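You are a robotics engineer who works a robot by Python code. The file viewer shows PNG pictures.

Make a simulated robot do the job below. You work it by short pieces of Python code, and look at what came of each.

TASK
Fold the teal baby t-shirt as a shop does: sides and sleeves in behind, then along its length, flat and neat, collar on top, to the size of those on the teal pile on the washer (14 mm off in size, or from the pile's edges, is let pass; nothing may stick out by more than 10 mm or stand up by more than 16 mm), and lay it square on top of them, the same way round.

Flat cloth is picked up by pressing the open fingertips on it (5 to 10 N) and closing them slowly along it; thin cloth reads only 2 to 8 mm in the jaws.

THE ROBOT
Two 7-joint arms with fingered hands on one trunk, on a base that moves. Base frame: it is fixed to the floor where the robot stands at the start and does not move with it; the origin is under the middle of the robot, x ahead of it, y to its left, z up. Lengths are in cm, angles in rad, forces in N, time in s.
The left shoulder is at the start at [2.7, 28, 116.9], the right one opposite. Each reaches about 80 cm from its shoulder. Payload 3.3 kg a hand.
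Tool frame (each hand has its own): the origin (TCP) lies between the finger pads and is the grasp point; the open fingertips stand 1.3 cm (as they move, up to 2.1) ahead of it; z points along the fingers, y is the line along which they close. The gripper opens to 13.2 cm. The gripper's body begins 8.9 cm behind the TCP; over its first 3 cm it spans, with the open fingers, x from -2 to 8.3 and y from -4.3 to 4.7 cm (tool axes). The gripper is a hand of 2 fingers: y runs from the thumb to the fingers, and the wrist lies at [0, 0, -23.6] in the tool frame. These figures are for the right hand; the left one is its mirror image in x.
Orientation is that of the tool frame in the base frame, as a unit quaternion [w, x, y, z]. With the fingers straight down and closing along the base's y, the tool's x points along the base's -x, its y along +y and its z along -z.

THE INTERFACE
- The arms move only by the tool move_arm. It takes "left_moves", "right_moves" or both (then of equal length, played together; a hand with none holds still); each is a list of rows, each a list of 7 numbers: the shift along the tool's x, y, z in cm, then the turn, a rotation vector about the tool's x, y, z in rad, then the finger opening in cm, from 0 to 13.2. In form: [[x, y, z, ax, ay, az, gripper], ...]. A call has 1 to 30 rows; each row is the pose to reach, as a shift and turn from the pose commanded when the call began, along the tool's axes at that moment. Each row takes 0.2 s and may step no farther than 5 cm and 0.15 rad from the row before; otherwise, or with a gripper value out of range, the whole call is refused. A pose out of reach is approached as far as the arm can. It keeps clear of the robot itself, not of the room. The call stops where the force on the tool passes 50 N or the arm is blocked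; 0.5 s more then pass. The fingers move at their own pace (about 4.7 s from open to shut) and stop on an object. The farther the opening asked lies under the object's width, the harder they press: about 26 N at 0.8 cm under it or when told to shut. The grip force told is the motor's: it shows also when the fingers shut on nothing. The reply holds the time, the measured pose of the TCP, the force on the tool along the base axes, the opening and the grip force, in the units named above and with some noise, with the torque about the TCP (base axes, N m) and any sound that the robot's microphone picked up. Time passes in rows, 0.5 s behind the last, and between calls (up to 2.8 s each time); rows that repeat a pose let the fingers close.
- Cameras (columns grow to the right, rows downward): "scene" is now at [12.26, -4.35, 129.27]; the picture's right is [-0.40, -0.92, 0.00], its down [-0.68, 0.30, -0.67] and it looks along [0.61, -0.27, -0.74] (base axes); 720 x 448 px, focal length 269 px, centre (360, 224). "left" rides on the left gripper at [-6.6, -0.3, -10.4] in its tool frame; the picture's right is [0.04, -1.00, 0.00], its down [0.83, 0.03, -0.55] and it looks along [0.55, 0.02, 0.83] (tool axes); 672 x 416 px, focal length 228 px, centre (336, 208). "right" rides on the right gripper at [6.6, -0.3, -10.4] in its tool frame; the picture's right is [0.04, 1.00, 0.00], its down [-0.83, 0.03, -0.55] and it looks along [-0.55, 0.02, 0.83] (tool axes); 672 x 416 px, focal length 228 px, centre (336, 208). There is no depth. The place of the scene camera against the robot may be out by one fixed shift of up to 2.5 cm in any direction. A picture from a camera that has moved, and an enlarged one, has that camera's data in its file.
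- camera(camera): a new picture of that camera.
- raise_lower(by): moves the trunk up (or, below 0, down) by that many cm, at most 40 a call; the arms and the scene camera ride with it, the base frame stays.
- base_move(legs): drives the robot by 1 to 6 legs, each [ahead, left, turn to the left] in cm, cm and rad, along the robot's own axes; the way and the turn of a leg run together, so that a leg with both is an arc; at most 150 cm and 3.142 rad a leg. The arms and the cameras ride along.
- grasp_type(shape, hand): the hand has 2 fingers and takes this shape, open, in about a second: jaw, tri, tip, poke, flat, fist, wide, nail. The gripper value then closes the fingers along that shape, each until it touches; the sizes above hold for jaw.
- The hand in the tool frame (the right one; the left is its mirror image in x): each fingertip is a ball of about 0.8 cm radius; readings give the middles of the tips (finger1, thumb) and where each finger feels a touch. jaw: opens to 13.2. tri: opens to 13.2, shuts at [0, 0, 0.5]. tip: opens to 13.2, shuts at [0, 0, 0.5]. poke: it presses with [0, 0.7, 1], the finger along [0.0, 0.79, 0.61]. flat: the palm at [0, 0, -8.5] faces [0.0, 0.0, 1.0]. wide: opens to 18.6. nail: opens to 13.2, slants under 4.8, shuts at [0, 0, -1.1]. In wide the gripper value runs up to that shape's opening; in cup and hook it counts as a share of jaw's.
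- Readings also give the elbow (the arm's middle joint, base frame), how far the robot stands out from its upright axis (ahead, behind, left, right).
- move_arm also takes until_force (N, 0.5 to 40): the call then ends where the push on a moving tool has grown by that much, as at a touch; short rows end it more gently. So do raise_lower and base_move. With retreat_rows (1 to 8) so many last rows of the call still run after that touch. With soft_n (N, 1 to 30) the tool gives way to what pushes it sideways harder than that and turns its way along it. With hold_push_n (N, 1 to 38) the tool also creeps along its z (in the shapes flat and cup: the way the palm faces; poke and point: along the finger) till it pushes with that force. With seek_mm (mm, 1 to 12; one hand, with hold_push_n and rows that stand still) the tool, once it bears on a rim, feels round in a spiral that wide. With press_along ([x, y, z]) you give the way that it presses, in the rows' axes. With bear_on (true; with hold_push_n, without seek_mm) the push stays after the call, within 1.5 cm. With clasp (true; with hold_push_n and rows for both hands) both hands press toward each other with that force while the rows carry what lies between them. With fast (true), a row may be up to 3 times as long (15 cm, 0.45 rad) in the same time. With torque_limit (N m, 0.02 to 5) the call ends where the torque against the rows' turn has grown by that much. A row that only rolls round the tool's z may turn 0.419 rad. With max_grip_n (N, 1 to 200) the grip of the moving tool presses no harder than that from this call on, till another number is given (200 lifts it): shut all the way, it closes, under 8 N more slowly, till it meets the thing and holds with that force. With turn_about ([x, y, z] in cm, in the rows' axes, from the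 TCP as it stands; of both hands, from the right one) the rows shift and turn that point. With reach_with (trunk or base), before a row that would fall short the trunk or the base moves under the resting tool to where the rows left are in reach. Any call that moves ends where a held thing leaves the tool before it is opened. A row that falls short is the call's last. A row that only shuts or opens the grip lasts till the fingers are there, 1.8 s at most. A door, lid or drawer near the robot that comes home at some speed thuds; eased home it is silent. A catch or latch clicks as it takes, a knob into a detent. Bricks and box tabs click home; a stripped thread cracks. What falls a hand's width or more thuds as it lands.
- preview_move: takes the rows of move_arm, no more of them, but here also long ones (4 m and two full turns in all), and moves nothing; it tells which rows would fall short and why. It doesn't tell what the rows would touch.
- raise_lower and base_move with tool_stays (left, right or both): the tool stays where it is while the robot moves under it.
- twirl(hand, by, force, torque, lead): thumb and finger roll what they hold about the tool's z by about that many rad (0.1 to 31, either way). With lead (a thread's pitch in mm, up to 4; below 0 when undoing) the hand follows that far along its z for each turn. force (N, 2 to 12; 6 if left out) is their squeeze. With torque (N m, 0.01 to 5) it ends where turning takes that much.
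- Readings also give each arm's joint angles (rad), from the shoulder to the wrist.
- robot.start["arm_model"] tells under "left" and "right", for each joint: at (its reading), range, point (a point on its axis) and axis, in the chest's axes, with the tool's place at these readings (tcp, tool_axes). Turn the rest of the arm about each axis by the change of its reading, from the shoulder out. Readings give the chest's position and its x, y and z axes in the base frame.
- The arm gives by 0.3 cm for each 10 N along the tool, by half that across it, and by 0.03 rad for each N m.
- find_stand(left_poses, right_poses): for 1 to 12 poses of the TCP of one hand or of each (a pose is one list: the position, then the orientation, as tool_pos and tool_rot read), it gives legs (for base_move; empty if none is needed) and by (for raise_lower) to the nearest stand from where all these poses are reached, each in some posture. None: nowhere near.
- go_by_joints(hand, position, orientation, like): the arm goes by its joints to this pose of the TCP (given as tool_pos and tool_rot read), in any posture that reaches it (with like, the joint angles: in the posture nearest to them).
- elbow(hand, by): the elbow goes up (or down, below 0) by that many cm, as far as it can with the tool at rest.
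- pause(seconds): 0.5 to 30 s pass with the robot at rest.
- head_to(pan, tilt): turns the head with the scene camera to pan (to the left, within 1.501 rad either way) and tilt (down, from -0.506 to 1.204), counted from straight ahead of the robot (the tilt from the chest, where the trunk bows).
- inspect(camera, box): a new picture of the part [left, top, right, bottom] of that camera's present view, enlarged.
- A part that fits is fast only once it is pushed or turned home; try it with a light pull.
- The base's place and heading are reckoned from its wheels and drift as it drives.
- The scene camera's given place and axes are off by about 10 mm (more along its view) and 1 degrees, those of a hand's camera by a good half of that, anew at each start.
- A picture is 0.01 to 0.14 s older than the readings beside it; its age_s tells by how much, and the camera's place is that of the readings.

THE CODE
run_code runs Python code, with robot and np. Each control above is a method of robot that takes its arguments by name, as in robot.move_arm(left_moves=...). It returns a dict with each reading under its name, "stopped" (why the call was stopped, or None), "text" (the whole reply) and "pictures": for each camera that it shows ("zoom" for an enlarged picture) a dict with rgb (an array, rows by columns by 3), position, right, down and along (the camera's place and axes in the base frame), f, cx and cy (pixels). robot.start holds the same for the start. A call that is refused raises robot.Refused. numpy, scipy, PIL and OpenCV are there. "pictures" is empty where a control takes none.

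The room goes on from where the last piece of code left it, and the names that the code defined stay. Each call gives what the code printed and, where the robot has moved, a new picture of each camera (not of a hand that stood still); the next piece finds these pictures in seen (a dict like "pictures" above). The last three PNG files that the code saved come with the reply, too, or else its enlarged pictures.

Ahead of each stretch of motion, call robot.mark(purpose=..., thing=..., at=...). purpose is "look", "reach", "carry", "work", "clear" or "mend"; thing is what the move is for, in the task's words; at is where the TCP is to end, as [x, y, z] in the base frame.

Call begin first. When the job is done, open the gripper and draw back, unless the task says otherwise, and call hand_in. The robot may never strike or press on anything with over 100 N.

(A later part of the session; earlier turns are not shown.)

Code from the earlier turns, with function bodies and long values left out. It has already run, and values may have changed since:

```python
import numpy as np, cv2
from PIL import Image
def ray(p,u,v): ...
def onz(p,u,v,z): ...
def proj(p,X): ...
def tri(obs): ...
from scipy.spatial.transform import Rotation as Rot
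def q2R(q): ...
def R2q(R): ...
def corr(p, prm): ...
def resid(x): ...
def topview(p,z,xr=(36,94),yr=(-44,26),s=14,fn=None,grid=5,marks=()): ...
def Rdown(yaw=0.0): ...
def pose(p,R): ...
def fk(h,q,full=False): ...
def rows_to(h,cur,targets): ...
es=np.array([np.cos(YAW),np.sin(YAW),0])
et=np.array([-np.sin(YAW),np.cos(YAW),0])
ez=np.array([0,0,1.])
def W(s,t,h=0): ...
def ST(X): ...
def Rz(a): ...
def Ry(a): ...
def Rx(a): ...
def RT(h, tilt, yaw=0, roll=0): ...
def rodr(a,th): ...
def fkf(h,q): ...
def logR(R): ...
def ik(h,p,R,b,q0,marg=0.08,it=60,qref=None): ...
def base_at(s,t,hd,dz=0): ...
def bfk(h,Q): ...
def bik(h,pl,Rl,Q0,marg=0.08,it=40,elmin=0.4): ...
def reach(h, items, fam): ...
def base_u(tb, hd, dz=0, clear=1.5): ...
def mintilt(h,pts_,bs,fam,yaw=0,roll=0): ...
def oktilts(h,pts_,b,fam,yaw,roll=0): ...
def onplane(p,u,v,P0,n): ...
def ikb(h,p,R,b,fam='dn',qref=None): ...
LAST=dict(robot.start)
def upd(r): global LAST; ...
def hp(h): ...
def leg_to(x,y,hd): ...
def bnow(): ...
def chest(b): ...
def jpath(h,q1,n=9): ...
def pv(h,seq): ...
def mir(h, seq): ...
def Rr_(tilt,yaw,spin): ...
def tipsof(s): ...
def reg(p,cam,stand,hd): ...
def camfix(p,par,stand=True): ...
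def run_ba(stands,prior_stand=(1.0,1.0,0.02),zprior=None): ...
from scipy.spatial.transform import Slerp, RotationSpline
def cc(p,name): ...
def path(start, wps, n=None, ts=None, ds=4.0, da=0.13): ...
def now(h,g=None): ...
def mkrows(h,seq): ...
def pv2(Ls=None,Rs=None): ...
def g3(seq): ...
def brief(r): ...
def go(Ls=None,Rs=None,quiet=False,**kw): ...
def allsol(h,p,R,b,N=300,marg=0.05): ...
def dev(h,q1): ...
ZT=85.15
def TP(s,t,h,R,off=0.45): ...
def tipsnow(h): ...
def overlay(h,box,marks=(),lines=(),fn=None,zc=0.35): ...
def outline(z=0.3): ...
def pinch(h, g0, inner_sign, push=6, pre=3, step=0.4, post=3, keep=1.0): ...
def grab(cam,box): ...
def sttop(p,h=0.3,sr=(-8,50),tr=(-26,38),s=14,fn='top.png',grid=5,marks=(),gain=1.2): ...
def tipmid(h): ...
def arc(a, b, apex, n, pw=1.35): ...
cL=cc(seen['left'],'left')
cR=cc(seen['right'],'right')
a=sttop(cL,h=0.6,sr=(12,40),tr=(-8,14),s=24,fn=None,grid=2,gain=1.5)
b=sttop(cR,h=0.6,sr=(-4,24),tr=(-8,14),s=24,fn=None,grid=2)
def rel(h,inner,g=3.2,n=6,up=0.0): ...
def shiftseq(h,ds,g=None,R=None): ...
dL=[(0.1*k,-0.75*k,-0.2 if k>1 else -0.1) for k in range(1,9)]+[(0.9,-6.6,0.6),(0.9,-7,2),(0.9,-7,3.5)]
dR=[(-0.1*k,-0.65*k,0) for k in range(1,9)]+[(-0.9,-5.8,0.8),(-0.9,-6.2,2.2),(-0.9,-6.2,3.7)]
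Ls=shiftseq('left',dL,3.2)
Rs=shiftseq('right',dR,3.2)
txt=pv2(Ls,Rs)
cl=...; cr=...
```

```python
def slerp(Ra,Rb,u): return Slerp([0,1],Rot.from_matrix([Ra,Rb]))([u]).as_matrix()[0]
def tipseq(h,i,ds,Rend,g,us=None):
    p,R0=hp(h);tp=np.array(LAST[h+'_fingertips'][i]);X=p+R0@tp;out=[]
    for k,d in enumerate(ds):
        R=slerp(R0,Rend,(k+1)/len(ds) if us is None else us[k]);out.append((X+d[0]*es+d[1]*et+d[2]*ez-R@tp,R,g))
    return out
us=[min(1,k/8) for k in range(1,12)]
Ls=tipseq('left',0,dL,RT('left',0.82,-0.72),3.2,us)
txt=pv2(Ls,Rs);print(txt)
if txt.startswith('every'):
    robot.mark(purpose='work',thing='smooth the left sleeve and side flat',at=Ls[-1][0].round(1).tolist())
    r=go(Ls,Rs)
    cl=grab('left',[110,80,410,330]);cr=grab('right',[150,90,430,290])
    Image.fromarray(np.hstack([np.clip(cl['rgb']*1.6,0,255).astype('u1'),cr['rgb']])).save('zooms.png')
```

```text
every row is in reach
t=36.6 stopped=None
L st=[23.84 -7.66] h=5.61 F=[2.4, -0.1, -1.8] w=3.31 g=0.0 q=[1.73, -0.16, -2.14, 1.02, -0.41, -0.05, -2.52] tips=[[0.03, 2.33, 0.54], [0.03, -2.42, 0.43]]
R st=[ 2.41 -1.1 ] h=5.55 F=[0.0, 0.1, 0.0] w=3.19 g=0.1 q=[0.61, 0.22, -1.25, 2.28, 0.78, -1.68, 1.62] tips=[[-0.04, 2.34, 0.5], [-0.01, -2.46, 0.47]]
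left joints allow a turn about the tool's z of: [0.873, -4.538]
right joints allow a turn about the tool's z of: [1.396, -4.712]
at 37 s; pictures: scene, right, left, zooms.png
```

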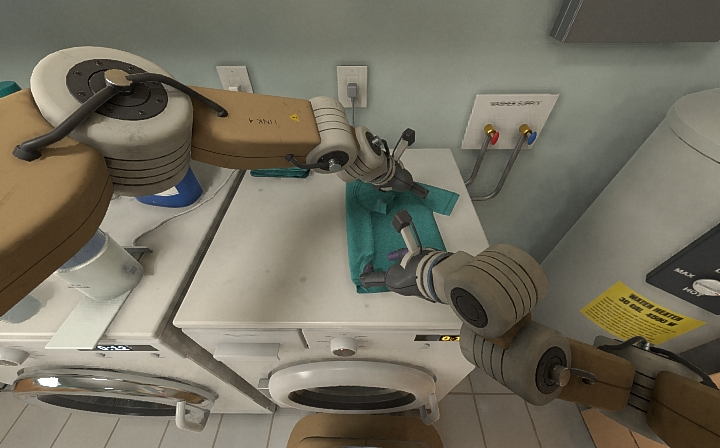

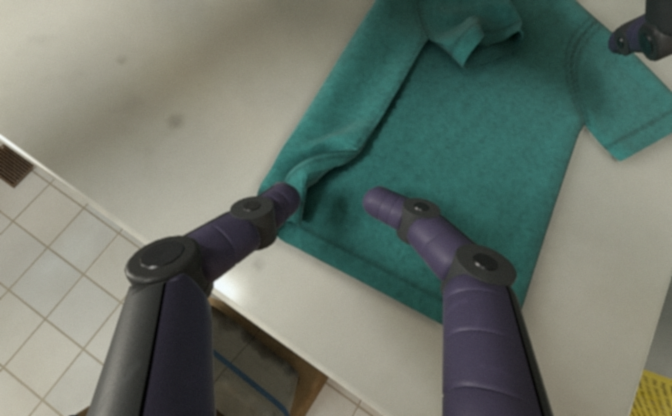

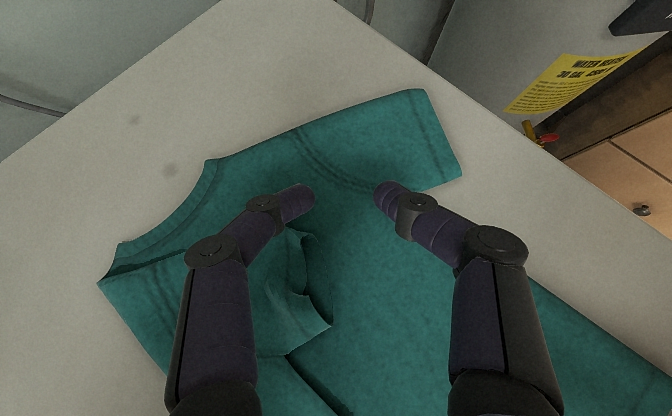

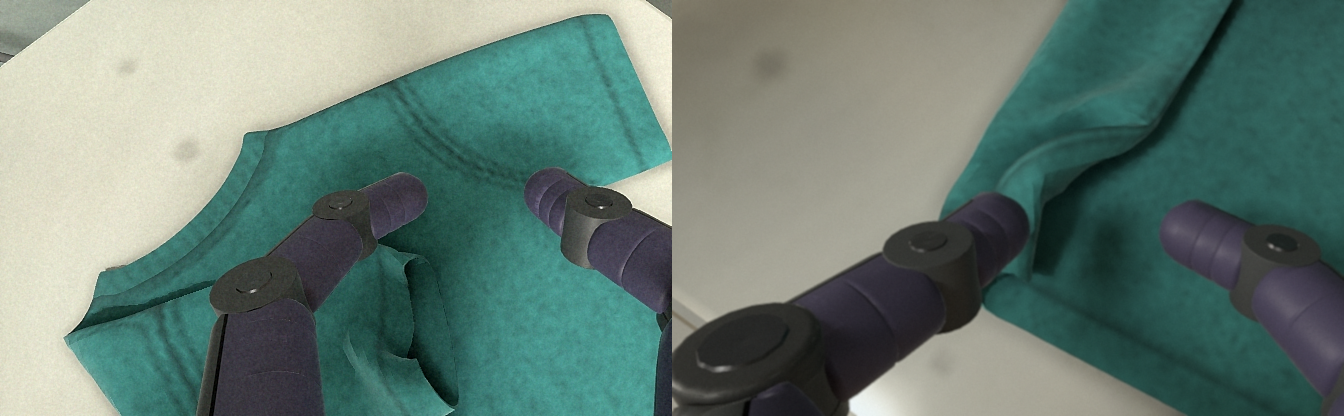

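```python
cs=grab('scene',[325,165,470,305]);sttop(cs,h=0.5,sr=(-4,40),tr=(-25,15),s=22,grid=2)
cs2=grab('scene',[340,250,420,300]);Image.fromarray(np.clip(cs2['rgb']*1.4,0,255).astype('u1')).save('hem.png')
cs3=grab('scene',[335,170,425,226]);Image.fromarray(np.clip(cs3['rgb']*1.4,0,255).astype('u1')).save('slv.png')
```

```text
at 37 s; pictures: top.png, hem.png, slv.png
```

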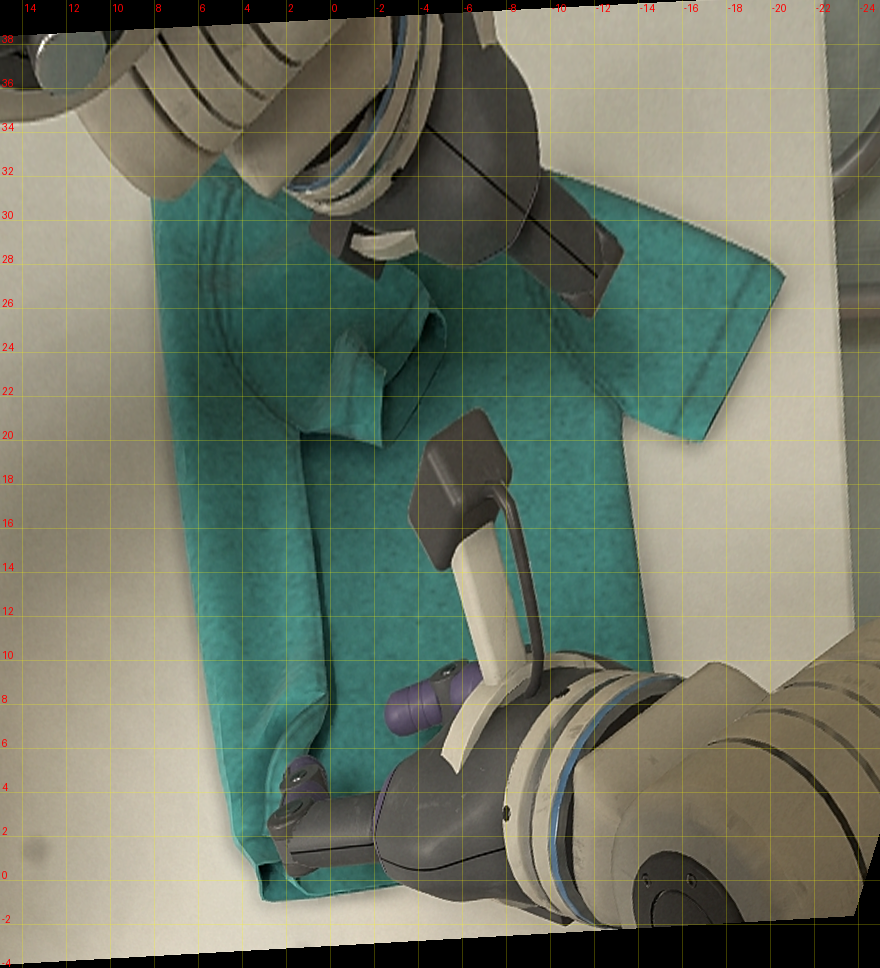

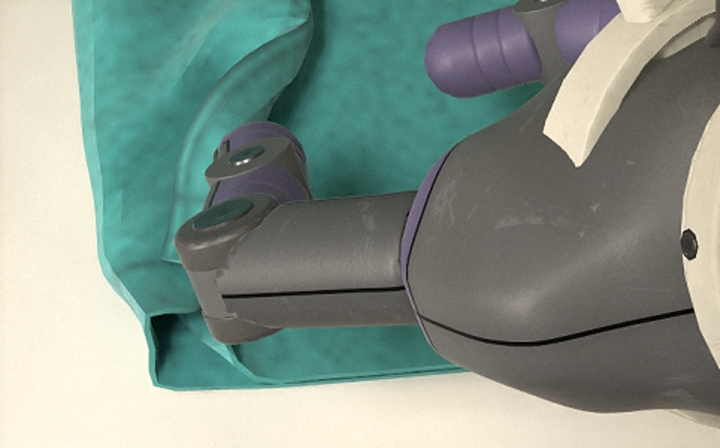

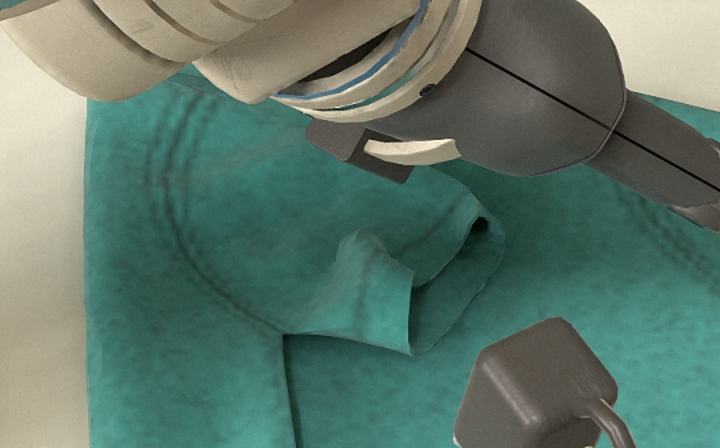

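```python
RLh=RT('left',0.7,-0.5);RRs=RT('right',0.75,0.56)
n=16
Ls=path(now('left'),[(W(22,1,9),RT('left',0.8,-0.65),2),(W(11,6,9),RT('left',0.75,-0.55),0.8),(W(3,3.5,5.5),RLh,0.4)],n=n,ts=[5,10,16])
Rs=path(now('right'),[(W(3,-12,8),RT('right',0.8,0.55),2.4),(W(13,-18,9),RRs,2.0),(W(24,-17,7),RRs,2.0)],n=n,ts=[5,10,16])
txt=pv2(Ls,Rs);print(txt)
if txt.startswith('every'):
    robot.mark(purpose='mend',thing='curled left hem corner of the teal t-shirt',at=Ls[-1][0].round(1).tolist())
    r=go(Ls,Rs)
    cl=grab('left',[220,90,500,300]);cr=grab('right',[60,60,460,330])
    Image.fromarray(np.hstack([np.clip(cl['rgb']*1.6,0,255).astype('u1'),cr['rgb']])).save('zooms.png')
    cs=grab('scene',[325,165,470,305]);sttop(cs,h=0.5,sr=(-4,40),tr=(-25,15),s=22,grid=2)
```

```text
right hand would fall short: row 16 (row 16: the arm would meet the robot's body; short by 1.8 cm and 0.0 rad; another posture of the arm reaches the last pose; with reach_with the robot looks for a place from which the rows are in reach)
at 37 s; pictures: scene
```

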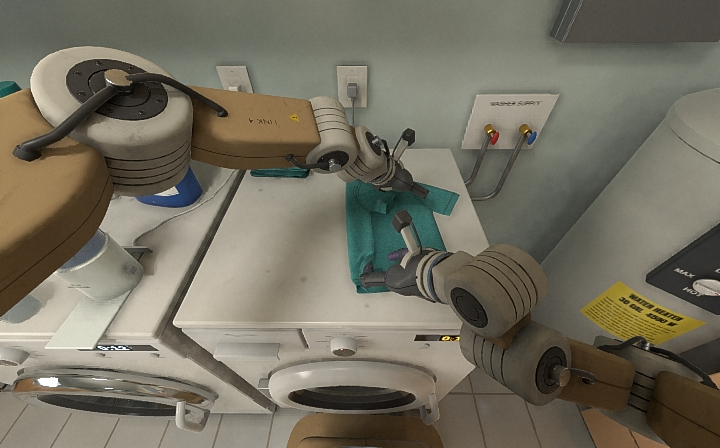

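```python
for tl,yw in ((0.7,0.3),(0.8,0.3),(0.7,0.45),(0.8,0.45),(0.9,0.45),(0.7,0.6),(0.85,0.6),(0.65,0.2),(0.8,0.1)):
    R_=RT('right',tl,yw)
    Rs=path(now('right'),[(W(3,-12,8),RT('right',0.8,0.5),2.4),(W(13,-18,9),R_,2.0),(W(25,-18,5),R_,2.0)],n=16,ts=[5,10,16])
    Rs+=[(W(*a),R_,2) for a in ((25.5,-18,1.1),(25,-13,6),(24.5,-8,9),(24,-3,6),(23.5,2,2),(23.5,7,2))]
    print(tl,yw,pv2(Ls+[Ls[-1]]*6,Rs)[:190])
```

```text
0.7 0.3 right hand would fall short: row 5 (row 5: joint 4 at its end (1 is at the shoulder); short by 0.5 cm and 0.0 rad; no clear posture reaches the last pose from here; it does with the base 10.
0.8 0.3 right hand would fall short: row 5, 15, 16, 17, 18, 19 (row 5: joint 4 at its end (1 is at the shoulder); short by 0.5 cm and 0.0 rad; the last pose is in reach with the trunk moved by 5.0 c
0.7 0.45 right hand would fall short: row 5, 16, 17, 18, 19, 20, 21, 22 (row 5: joint 4 at its end (1 is at the shoulder); short by 0.5 cm and 0.0 rad; the last pose is in reach with the trunk moved 
0.8 0.45 right hand would fall short: row 5, 15, 16, 17, 18, 19, 20, 21, 22 (row 5: joint 4 at its end (1 is at the shoulder); short by 0.5 cm and 0.0 rad; the last pose is in reach with the trunk mo
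0.9 0.45 right hand would fall short: row 5, 14, 15, 16, 17, 18, 19, 20, 21, 22 (row 5: joint 4 at its end (1 is at the shoulder); short by 0.5 cm and 0.0 rad; the last pose is in reach with the trun
0.7 0.6 right hand would fall short: row 5, 16, 17, 18, 19, 20, 21, 22 (row 5: joint 4 at its end (1 is at the shoulder); short by 0.5 cm and 0.0 rad; the last pose is in reach with the trunk moved 
0.85 0.6 right hand would fall short: row 5, 15, 16, 17, 18, 19, 20, 21, 22 (row 5: joint 4 at its end (1 is at the shoulder); short by 0.5 cm and 0.0 rad; the last pose is in reach with the trunk mo
0.65 0.2 right hand would fall short: row 5, 22 (row 5: joint 4 at its end (1 is at the shoulder); short by 0.5 cm and 0.0 rad; no clear posture reaches the last pose from here; it does with the base
0.8 0.1 right hand would fall short: row 5, 22 (row 5: joint 4 at its end (1 is at the shoulder); short by 0.5 cm and 0.0 rad; no clear posture reaches the last pose from here; it does with the base
at 37 s; pictures: scene
```

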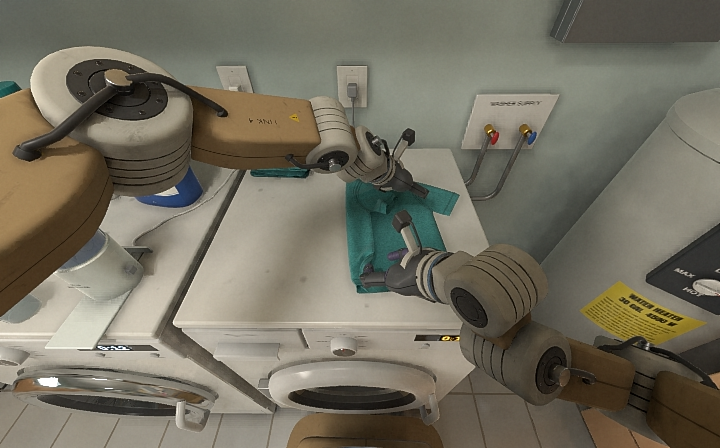

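```python
RRs=RT('right',0.7,0.3)
Rs=path(now('right'),[(W(5.5,-11,8),RT('right',0.75,0.5),2.4),(W(14,-18,9),RRs,2.0),(W(24,-17.5,7),RRs,2.0)],n=16,ts=[5,10,16])
txt=pv2(Ls,Rs);print(txt)
if txt.startswith('every'):
    robot.mark(purpose='mend',thing='curled left hem corner of the teal t-shirt',at=Ls[-1][0].round(1).tolist())
    r=go(Ls,Rs)
    cl=grab('left',[220,90,500,300]);cr=grab('right',[60,60,460,330])
    Image.fromarray(np.hstack([np.clip(cl['rgb']*1.6,0,255).astype('u1'),cr['rgb']])).save('zooms.png')
    cs=grab('scene',[325,165,470,305]);sttop(cs,h=0.5,sr=(-4,40),tr=(-25,15),s=22,grid=2)
```

```text
every row is in reach
t=40.3 stopped=None
L st=[2.92 3.44] h=5.63 F=[2.0, -0.3, -1.4] w=0.59 g=0.0 q=[2.03, 0.0, -2.08, 2.22, -0.95, -0.63, -1.53] tips=[[0.01, 0.86, 0.45], [0.0, -1.02, 0.47]]
R st=[ 23.96 -17.45] h=6.96 F=[-0.1, 0.3, 0.3] w=2.15 g=0.1 q=[0.76, -0.17, -0.22, 1.54, 1.1, -1.59, 0.49] tips=[[-0.06, 1.79, 0.51], [0.01, -1.88, 0.53]]
left joints allow a turn about the tool's z of: [1.396, -4.538]
right joints allow a turn about the tool's z of: [2.793, -5.585]
at 40 s; pictures: scene, right, left, zooms.png, top.png
```

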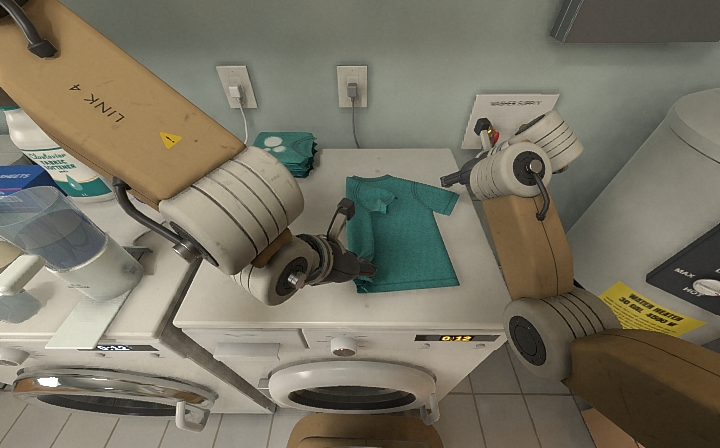

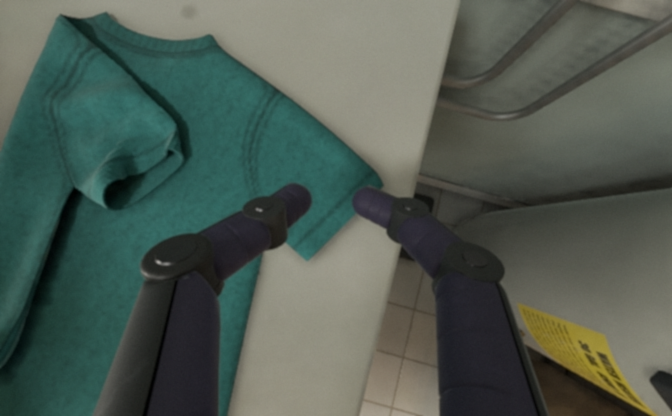

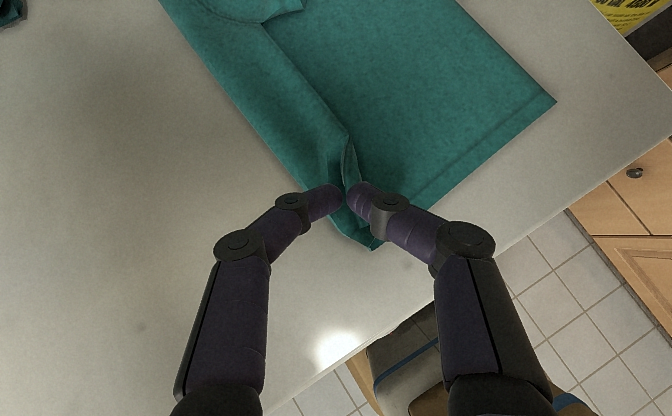

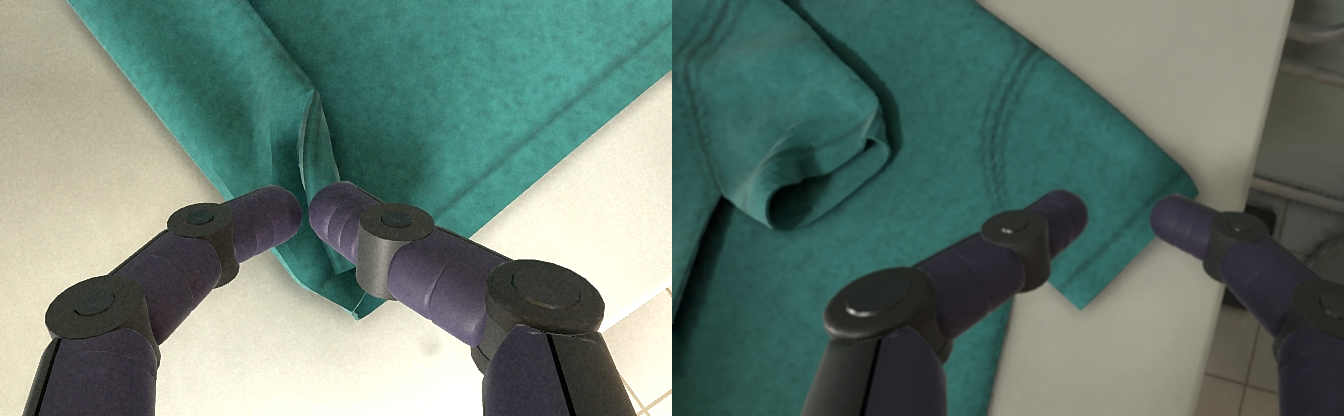

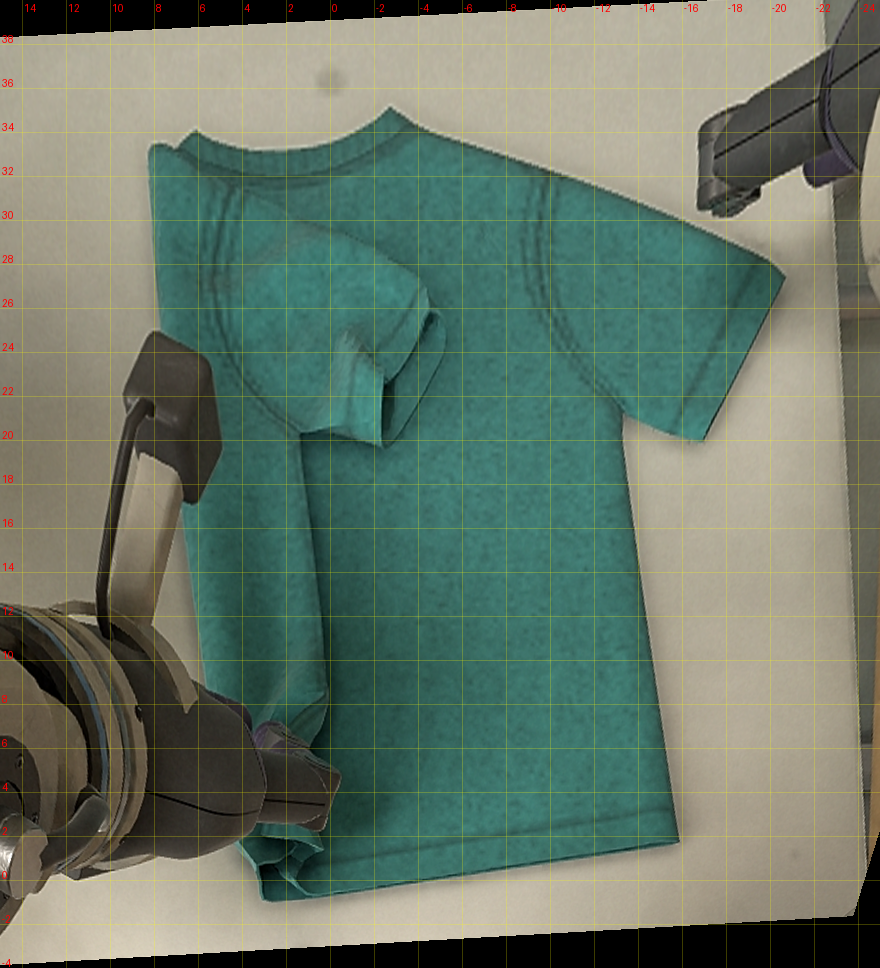

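```python
cl=grab('left',[290,120,420,260]);cs2=grab('scene',[345,262,395,297])
Image.fromarray(np.hstack([np.clip(cl['rgb']*1.7,0,255).astype('u1'),np.clip(cs2['rgb'][:416]*1.7,0,255).astype('u1')])).save('zooms.png')
cr=grab('right',[50,90,230,220]);cs3=grab('scene',[355,180,415,220])
Image.fromarray(np.hstack([np.clip(cr['rgb']*1.6,0,255).astype('u1'),np.clip(cs3['rgb'][:416]*1.5,0,255).astype('u1')])).save('zooms2.png')
```

```text
at 40 s; pictures: zooms.png, zooms2.png
```

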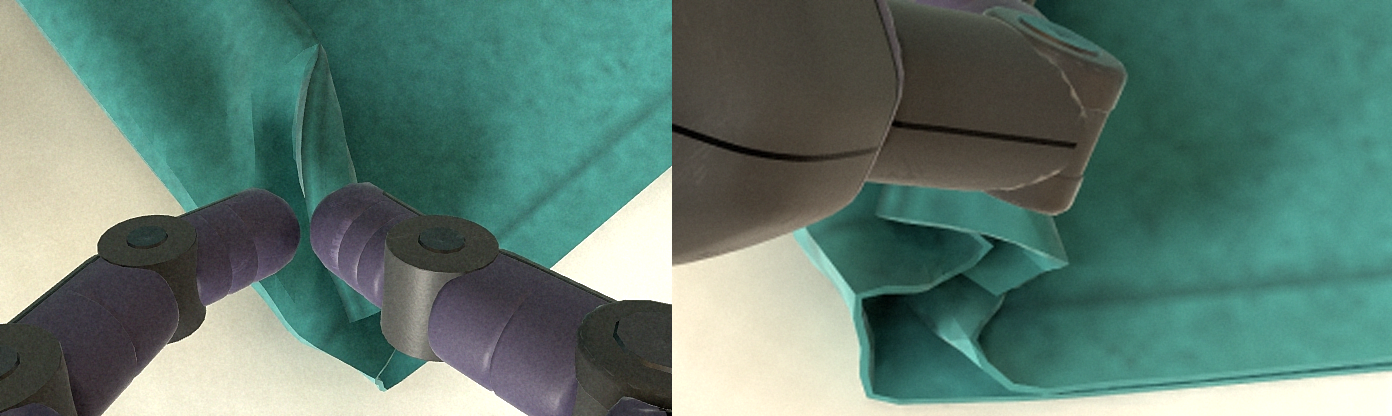

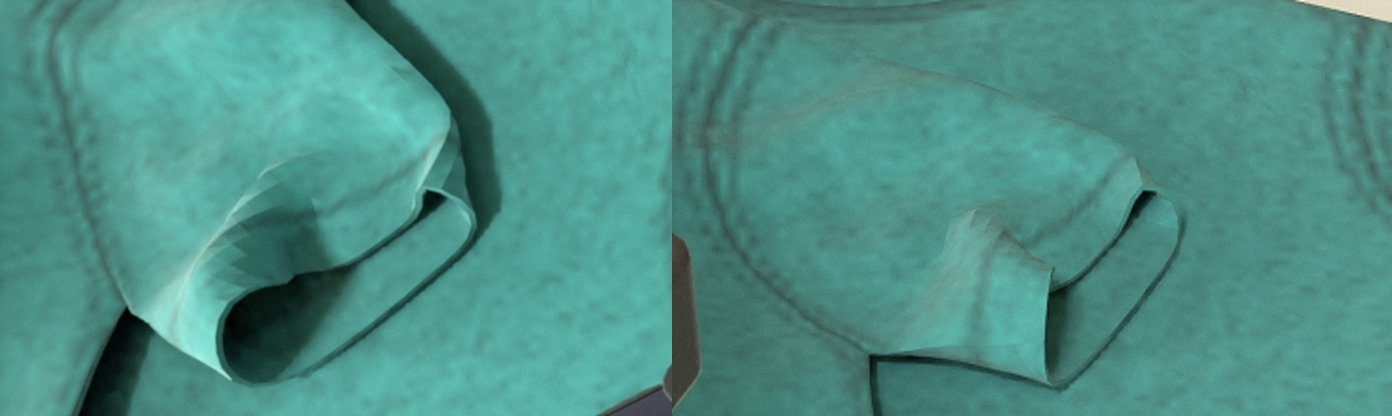

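```python
def tst(obs):
    X,r=tri(obs);return np.r_[ST(X),X[2]-ZT].round(2),r
print('corner',tst([(cl,350,321),(cs2,205,217)]))
print('A',tst([(cl,300,337),(cs2,123,232)]))
print('B',tst([(cl,376,378),(cs2,186,297)]))
print('C',tst([(cl,384,390),(cs2,196,397)]))
print('curl start',tst([(cl,320,45),(cs,*proj(cs,W(8.5,0.3,0.5)))]))
print('cuff top',tst([(cr,235,295),(cs3,380,270)]))
print('cuff pucker',tst([(cr,275,165),(cs3,303,208)]))
print('cuff inner',tst([(cr,235,381),(cs3,380,385)]))
print('cuff outer top',tst([(cr,425,188),(cs3,472,190)]))
print('cuff outer low',tst([(cr,472,218),(cs3,512,215)]))
print('armpit',tst([(cr,130,310),(cs3,198,355)]))
sttop(cc(seen['left'],'left'),h=1.2,sr=(-4,14),tr=(-6,9),s=45,grid=1,gain=1.6);
```

```text
corner (array([1.2 , 3.08, 1.84]), array([0.01, 0.01]))
A (array([1.47, 4.29, 0.88]), array([0., 0.]))
B (array([-0.22,  3.25,  2.03]), array([0.02, 0.02]))
C (array([-0.78,  3.1 ,  0.23]), array([0.02, 0.02]))
curl start (array([7.26, 0.31, 2.15]), array([0.01, 0.01]))
cuff top (array([20.87, -2.27,  2.66]), array([0.08, 0.08]))
cuff pucker (array([23.9 , -0.73,  1.58]), array([0.06, 0.06]))
cuff inner (array([18.86, -2.21,  1.53]), array([0.27, 0.27]))
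cuff outer top (array([24.5 , -4.34,  1.74]), array([0.07, 0.07]))
cuff outer low (array([24.26, -5.26,  1.25]), array([0.04, 0.04]))
armpit (array([19.64,  1.37,  1.18]), array([0.04, 0.04]))
at 40 s; pictures: top.png
```

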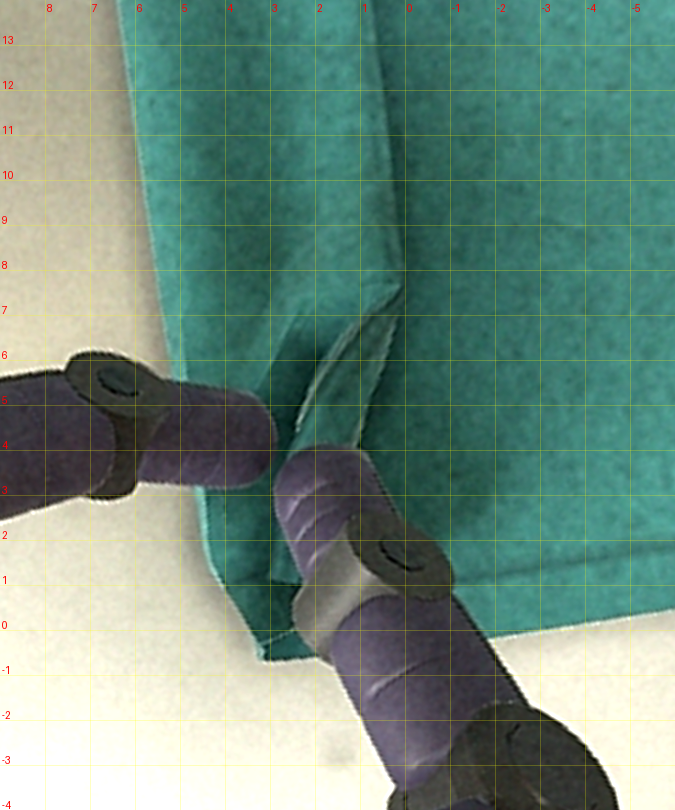

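```python
def touch(h,s,t,R,g,h0,force=2.0,hmin=0.45,**kw):
    hs=list(h0)+list(np.arange(h0[-1]-0.25,hmin-0.01,-0.25))
    seq=[(TP(s,t,x,R),R,g) for x in hs]
    r=go(seq if h=='left' else None,seq if h=='right' else None,until_force=force,quiet=True,**kw)
    print('touch',r['stopped'] is not None,tipmid(h).round(2),r[h+'_ft_force']);return r
def spread(h,g0,g1,anchor_sign,push,step=0.5,pre=1,extra=(0,0,0)):
    # anchor_sign: +1 if the tip that stays is at tool +y
    p,R=hp(h);al=(R.T@np.array([0,0,-1.])).tolist();rows=[[0,0,0,0,0,0,g0]]*pre
    gs=np.arange(g0+step,g1+0.01,step)
    for k,g in enumerate(gs):
        e=R.T@(np.array(extra[0]*es+extra[1]*et))*(k+1)/len(gs)
        rows.append([float(e[0]),float(-anchor_sign*(g-g0)/2+e[1]),float(e[2]),0,0,0,float(g)])
    r=upd(robot.move_arm(**{h+'_moves':rows},hold_push_n=push,press_along=al));brief(r)
    print([(ST(X).round(2),round(X[2]-ZT,2)) for X in tipsnow(h)]);return r
robot.mark(purpose='mend',thing='curled left hem corner of the teal t-shirt',at=TP(2,1,1,RLh).round(1).tolist())
touch('left',3.15,3.15,RLh,0.4,(4.2,3.2,2.4,1.8,1.5))
r=spread('left',0.4,5.4,+1,1.5)
cl=grab('left',[220,90,500,300]);cs2=grab('scene',[335,250,410,300])
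Image.fromarray(np.hstack([np.clip(cl['rgb']*1.7,0,255).astype('u1'),np.clip(cs2['rgb'][:416]*1.7,0,255).astype('u1')])).save('zooms.png')
```

```text
touch True [3.22 3.09 1.34] [2.2, 0.6, 0.2]
t=45.6 stopped=None
L st=[1.69 1.18] h=1.58 F=[2.1, 1.1, 3.9] w=5.53 g=0.0 q=[1.91, -0.14, -2.13, 2.13, -0.97, -0.74, -1.47] tips=[[-0.02, 3.4, 0.49], [0.01, -3.75, 0.49]]
R st=[ 23.95 -17.47] h=6.96 F=[0.0, 0.4, 0.3] w=2.15 g=0.1 q=[0.76, -0.18, -0.21, 1.54, 1.09, -1.58, 0.48] tips=[[-0.06, 1.79, 0.51], [0.01, -1.88, 0.53]]
left joints allow a turn about the tool's z of: [1.396, -4.538]
[(array([3.6, 4. ]), np.float64(1.21)), (array([ 0.17, -2.27]), np.float64(1.21))]
at 46 s; pictures: scene, left, zooms.png
```

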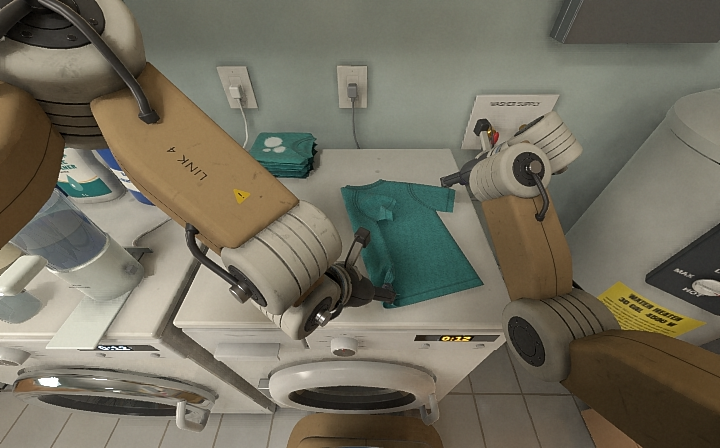

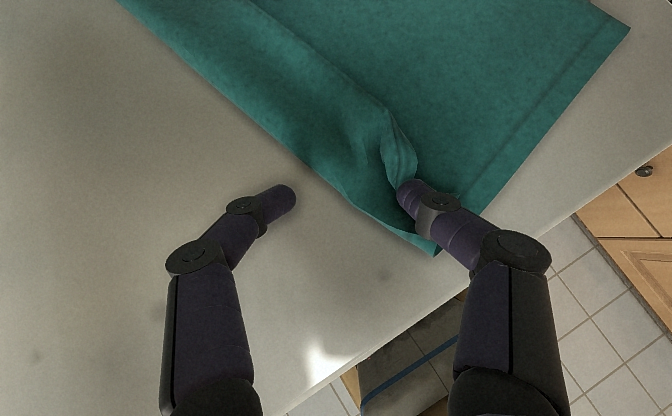

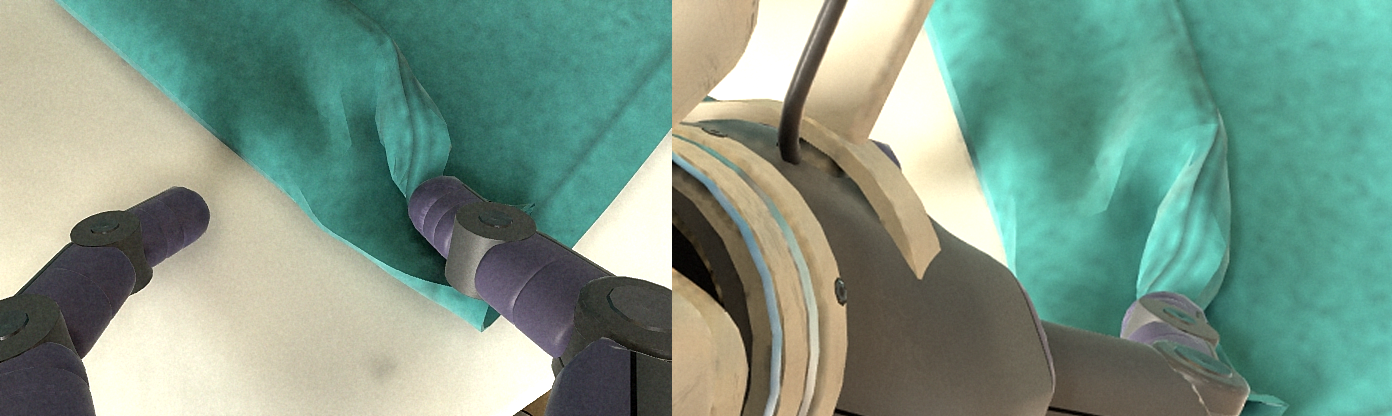

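```python
cs=grab('scene',[330,165,500,320]);sttop(cs,h=0.4,sr=(-8,40),tr=(-26,15),s=20,grid=2,marks=[ST(X) for X in tipsnow('left')]);
```

```text
at 46 s; pictures: top.png
```

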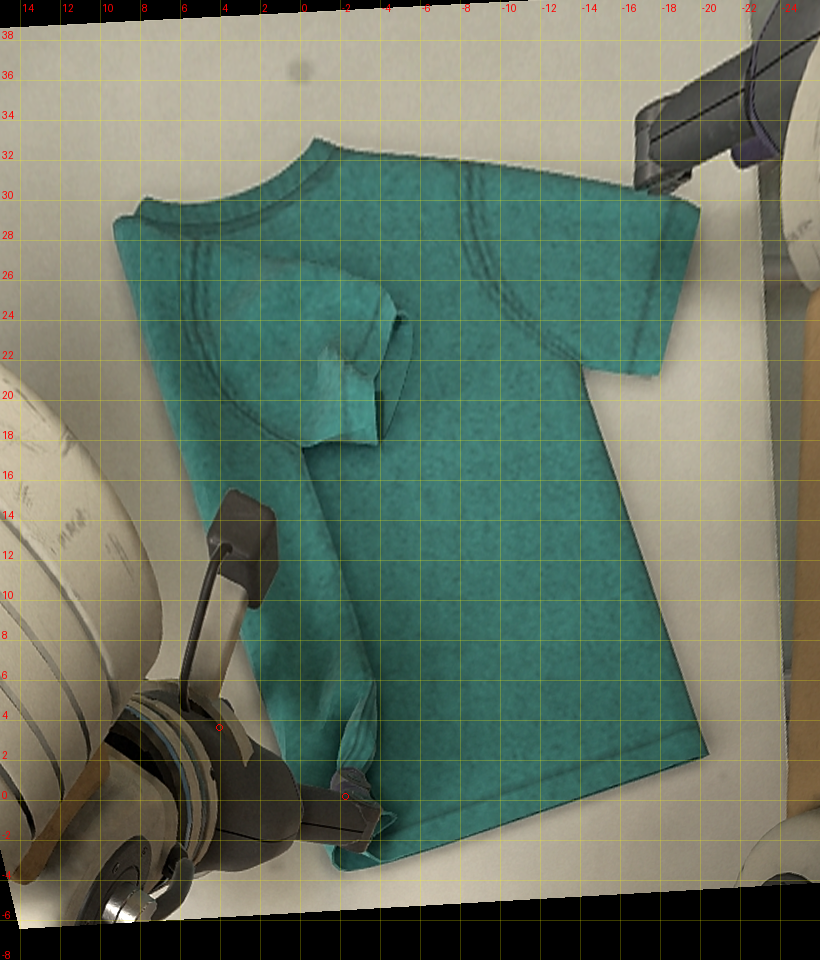

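```python
p,R=hp('left');al=(R.T@np.array([0,0,-1.])).tolist()
n=10;rows=[]
for k in range(1,n+1):
    u=k/n;u=0.5*(u+u*u*(3-2*u));d=R.T@(es*(1.2*u+0.7*u*u)+et*7.6*u);rows.append([float(a) for a in d]+[0,0,0,5.4])
robot.mark(purpose='mend',thing='slide the teal t-shirt back square',at=(p+1.9*es+7.6*et).round(1).tolist())
r=upd(robot.move_arm(left_moves=rows,hold_push_n=3,press_along=al));brief(r)
cs=grab('scene',[330,165,500,320]);sttop(cs,h=0.4,sr=(-8,40),tr=(-26,15),s=20,grid=2,marks=[ST(X) for X in tipsnow('left')]);
cl=grab('left',[280,110,520,290]);Image.fromarray(np.clip(cl['rgb']*1.7,0,255).astype('u1')).save('zooms.png')
```

```text
t=48.1 stopped=None
L st=[3.57 8.63] h=1.59 F=[1.8, -1.3, 2.6] w=5.26 g=0.1 q=[1.9, 0.2, -2.22, 2.26, -0.76, -0.81, -1.82] tips=[[0.05, 3.46, 0.55], [-0.03, -3.46, 0.51]]
R st=[ 23.96 -17.43] h=6.97 F=[0.0, 0.4, 0.2] w=2.15 g=0.0 q=[0.76, -0.18, -0.21, 1.54, 1.09, -1.58, 0.48] tips=[[-0.06, 1.79, 0.51], [0.01, -1.88, 0.53]]
left joints allow a turn about the tool's z of: [1.222, -4.887]
at 48 s; pictures: scene, left, top.png, zooms.png
```

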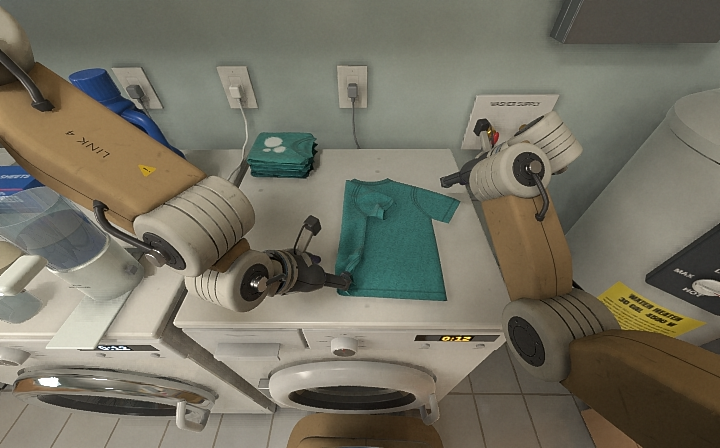

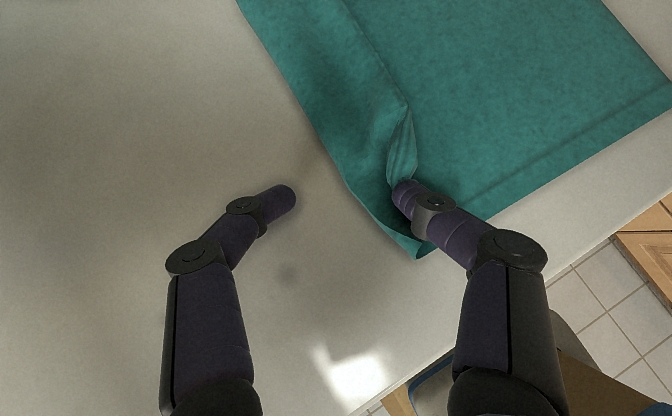

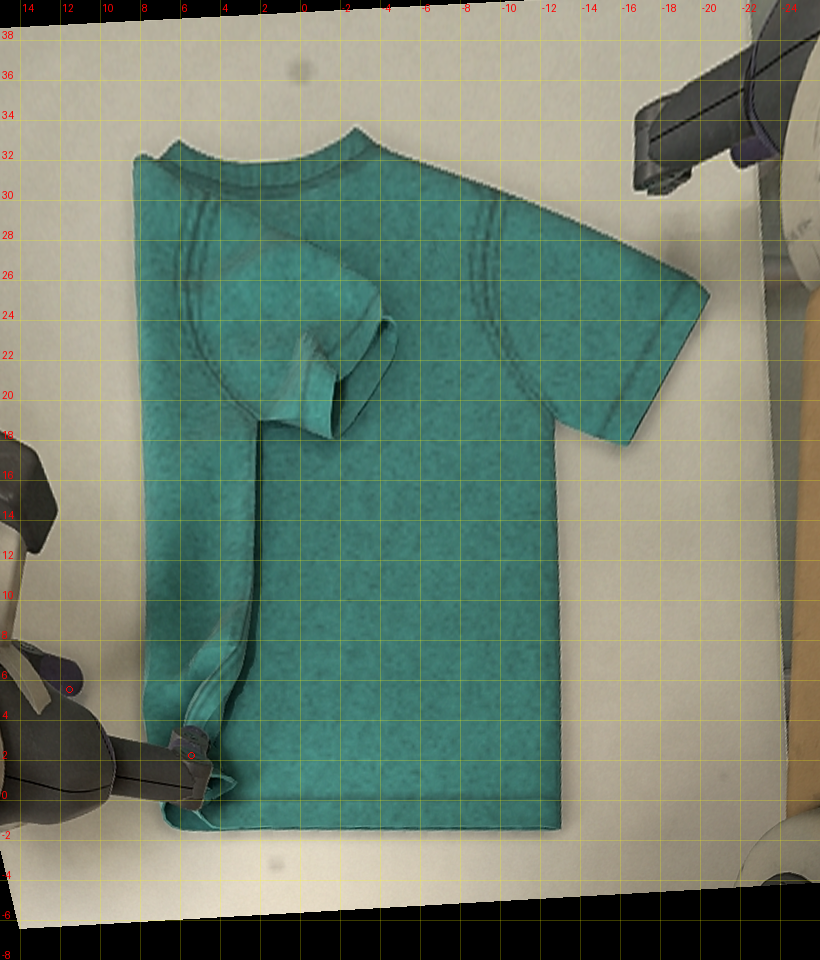

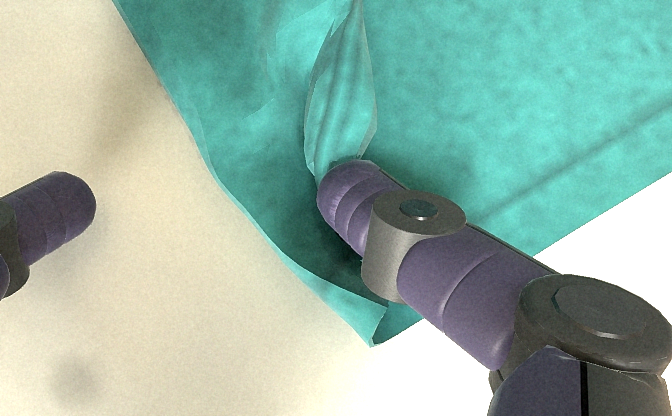

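```python
p,R=hp('left');X=tipsnow('left')[1]
seq=[]
for up,g in ((0.5,5.3),(1.5,5.0),(2.5,4.4),(3.0,3.8),(3.2,3.2),(3.2,2.6),(3.2,2.0),(3.2,1.4)):
    seq.append((X+ez*up-R@np.array([0,-(g+1.6)/2,0.5]),R,g))
robot.mark(purpose='mend',thing='curled left hem corner of the teal t-shirt',at=seq[-1][0].round(1).tolist())
r=go(seq)
cl=grab('left',[270,110,440,280]);cs2=grab('scene',[325,255,390,300])
Image.fromarray(np.hstack([np.clip(cl['rgb']*1.7,0,255).astype('u1'),np.clip(cs2['rgb'][:416]*1.7,0,255).astype('u1')])).save('zooms.png')
sttop(cc(seen['left'],'left'),h=1.2,sr=(-4,14),tr=(-2,13),s=45,grid=1,gain=1.6);
```

```text
t=50.2 stopped=None
L st=[2.69 6.99] h=4.69 F=[1.9, 0.3, -1.9] w=1.46 g=0.1 q=[2.02, 0.1, -2.15, 2.3, -0.89, -0.73, -1.6] tips=[[0.08, 0.72, 0.22], [0.05, -1.04, 0.2]]
R st=[ 23.97 -17.44] h=6.96 F=[0.1, 0.3, 0.2] w=2.15 g=0.0 q=[0.76, -0.18, -0.21, 1.54, 1.09, -1.58, 0.49] tips=[[-0.06, 1.79, 0.51], [0.01, -1.88, 0.53]]
left joints allow a turn about the tool's z of: [1.396, -4.712]
at 50 s; pictures: scene, left, zooms.png, top.png
```

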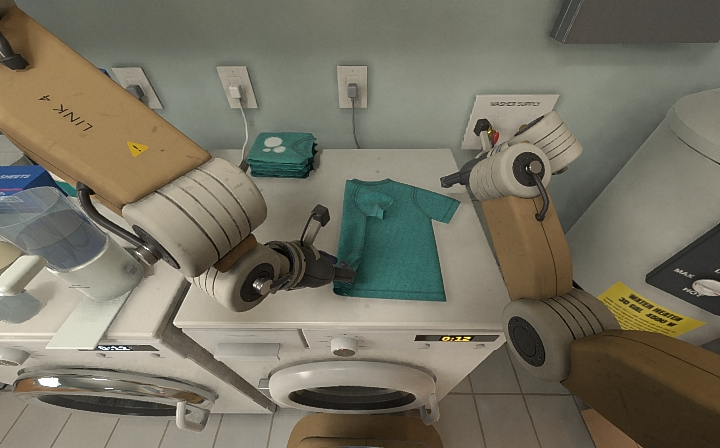

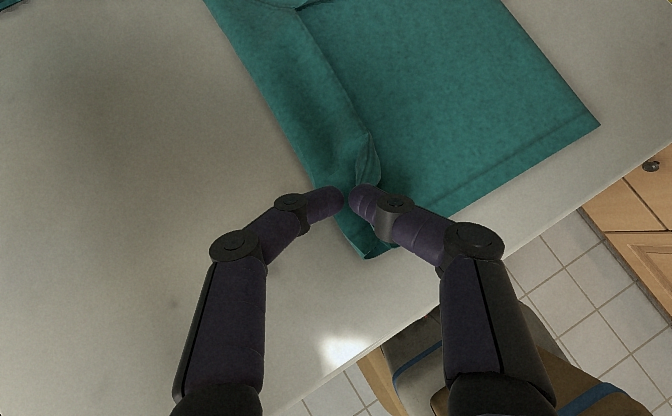

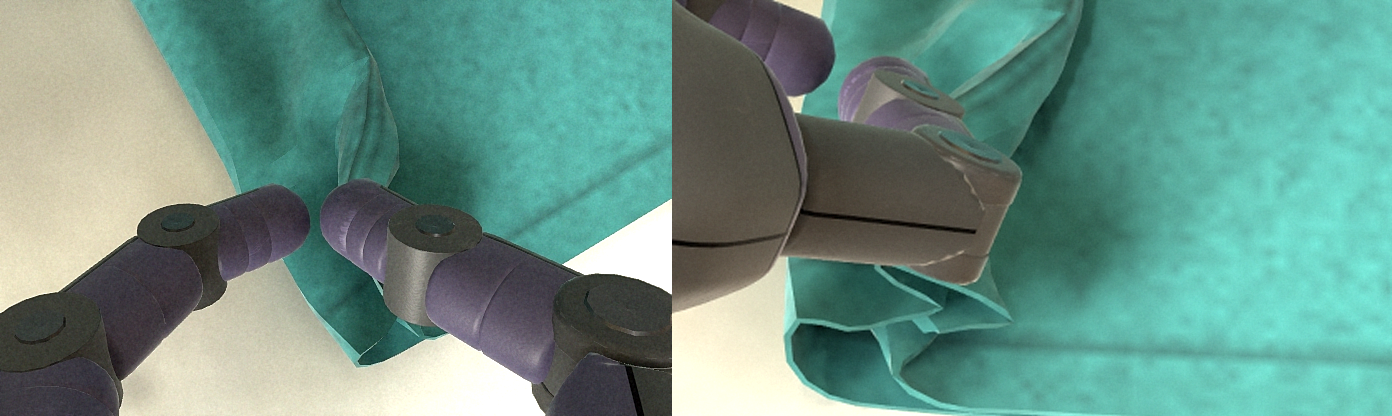

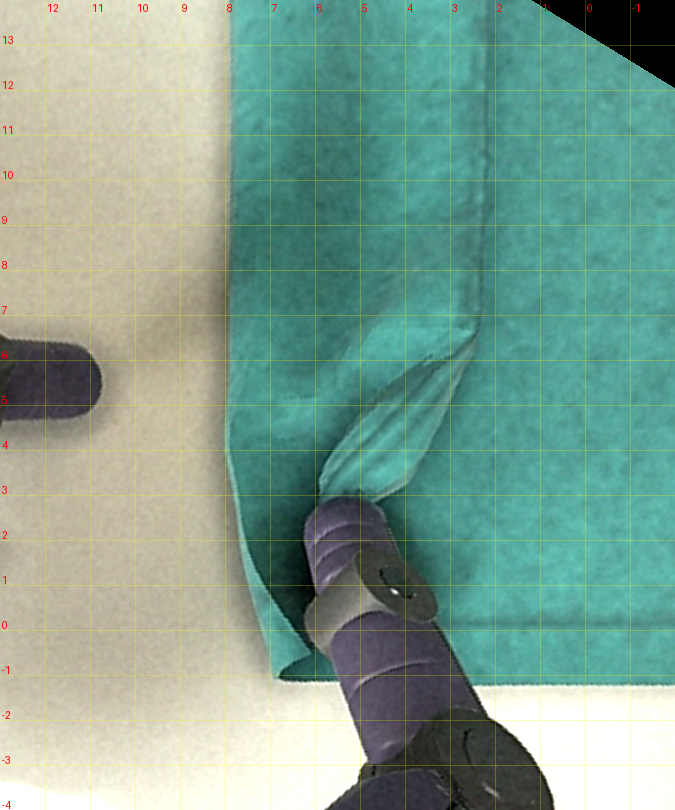

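```python
def tipoff(g,i): return np.array([0,(g+1.6)/2*(1 if i==0 else -1)-0.05,0.48])
def rolled(R0,g,i_anchor,dh):
    # roll about the horizontal axis across the closing line, so that the other tip is dh higher than the anchor
    y=R0[:,1]*(1 if i_anchor==0 else -1)  # towards the anchor
    ax=np.cross(ez,y);ax/=np.linalg.norm(ax);a=np.arcsin(dh/(g+1.6))
    R=Rot.from_rotvec(ax*a).as_matrix()@R0
    assert (R[:,1]*(1 if i_anchor==0 else -1))[2]*dh<=0
    return R
def anchpose(X,R0,g,i,dh): R=rolled(R0,g,i,dh);return (X-R@tipoff(g,i),R,g)
R0=RT('left',0.7,-0.45)
seq=[anchpose(W(2.4,7.05,h_),R0,0.5,0,dh) for h_,dh in ((3.6,0.15),(2.8,0.3),(2.1,0.35),(1.7,0.35),(1.45,0.35),(1.2,0.35),(1.0,0.35),(0.8,0.35),(0.6,0.35))]
robot.mark(purpose='mend',thing='curled left hem corner of the teal t-shirt',at=seq[-3][0].round(1).tolist())
r=go(seq,until_force=3);print([(ST(X).round(2),round(X[2]-ZT,2)) for X in tipsnow('left')])
cl=grab('left',[270,110,440,280]);Image.fromarray(np.clip(cl['rgb']*1.7,0,255).astype('u1')).save('zooms.png')
```

```text
t=52.9 stopped=stopped in row 8 (left hand): the force on the tool changed by as much as was asked; the commanded pose now lies on the row's line, as far along as the tool got
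L st=[1.72 6.38] h=1.64 F=[1.8, 0.1, -0.5] w=0.53 g=0.1 q=[1.85, 0.24, -2.17, 2.28, -0.71, -0.83, -1.78] tips=[[0.02, 0.97, 0.54], [-0.06, -1.09, 0.52]]
R st=[ 23.97 -17.41] h=6.96 F=[0.1, 0.2, 0.2] w=2.15 g=0.1 q=[0.76, -0.18, -0.21, 1.54, 1.09, -1.58, 0.49] tips=[[-0.06, 1.79, 0.51], [0.01, -1.88, 0.53]]
left joints allow a turn about the tool's z of: [1.222, -4.887]
stopped in row 8 (left hand): the force on the tool changed by as much as was asked; the commanded pose now lies on the row's line, as far along as the tool got
[(array([2.4 , 7.04]), np.float64(1.06)), (array([1.57, 5.19]), np.float64(1.46))]
at 53 s; pictures: scene, left, zooms.png
```

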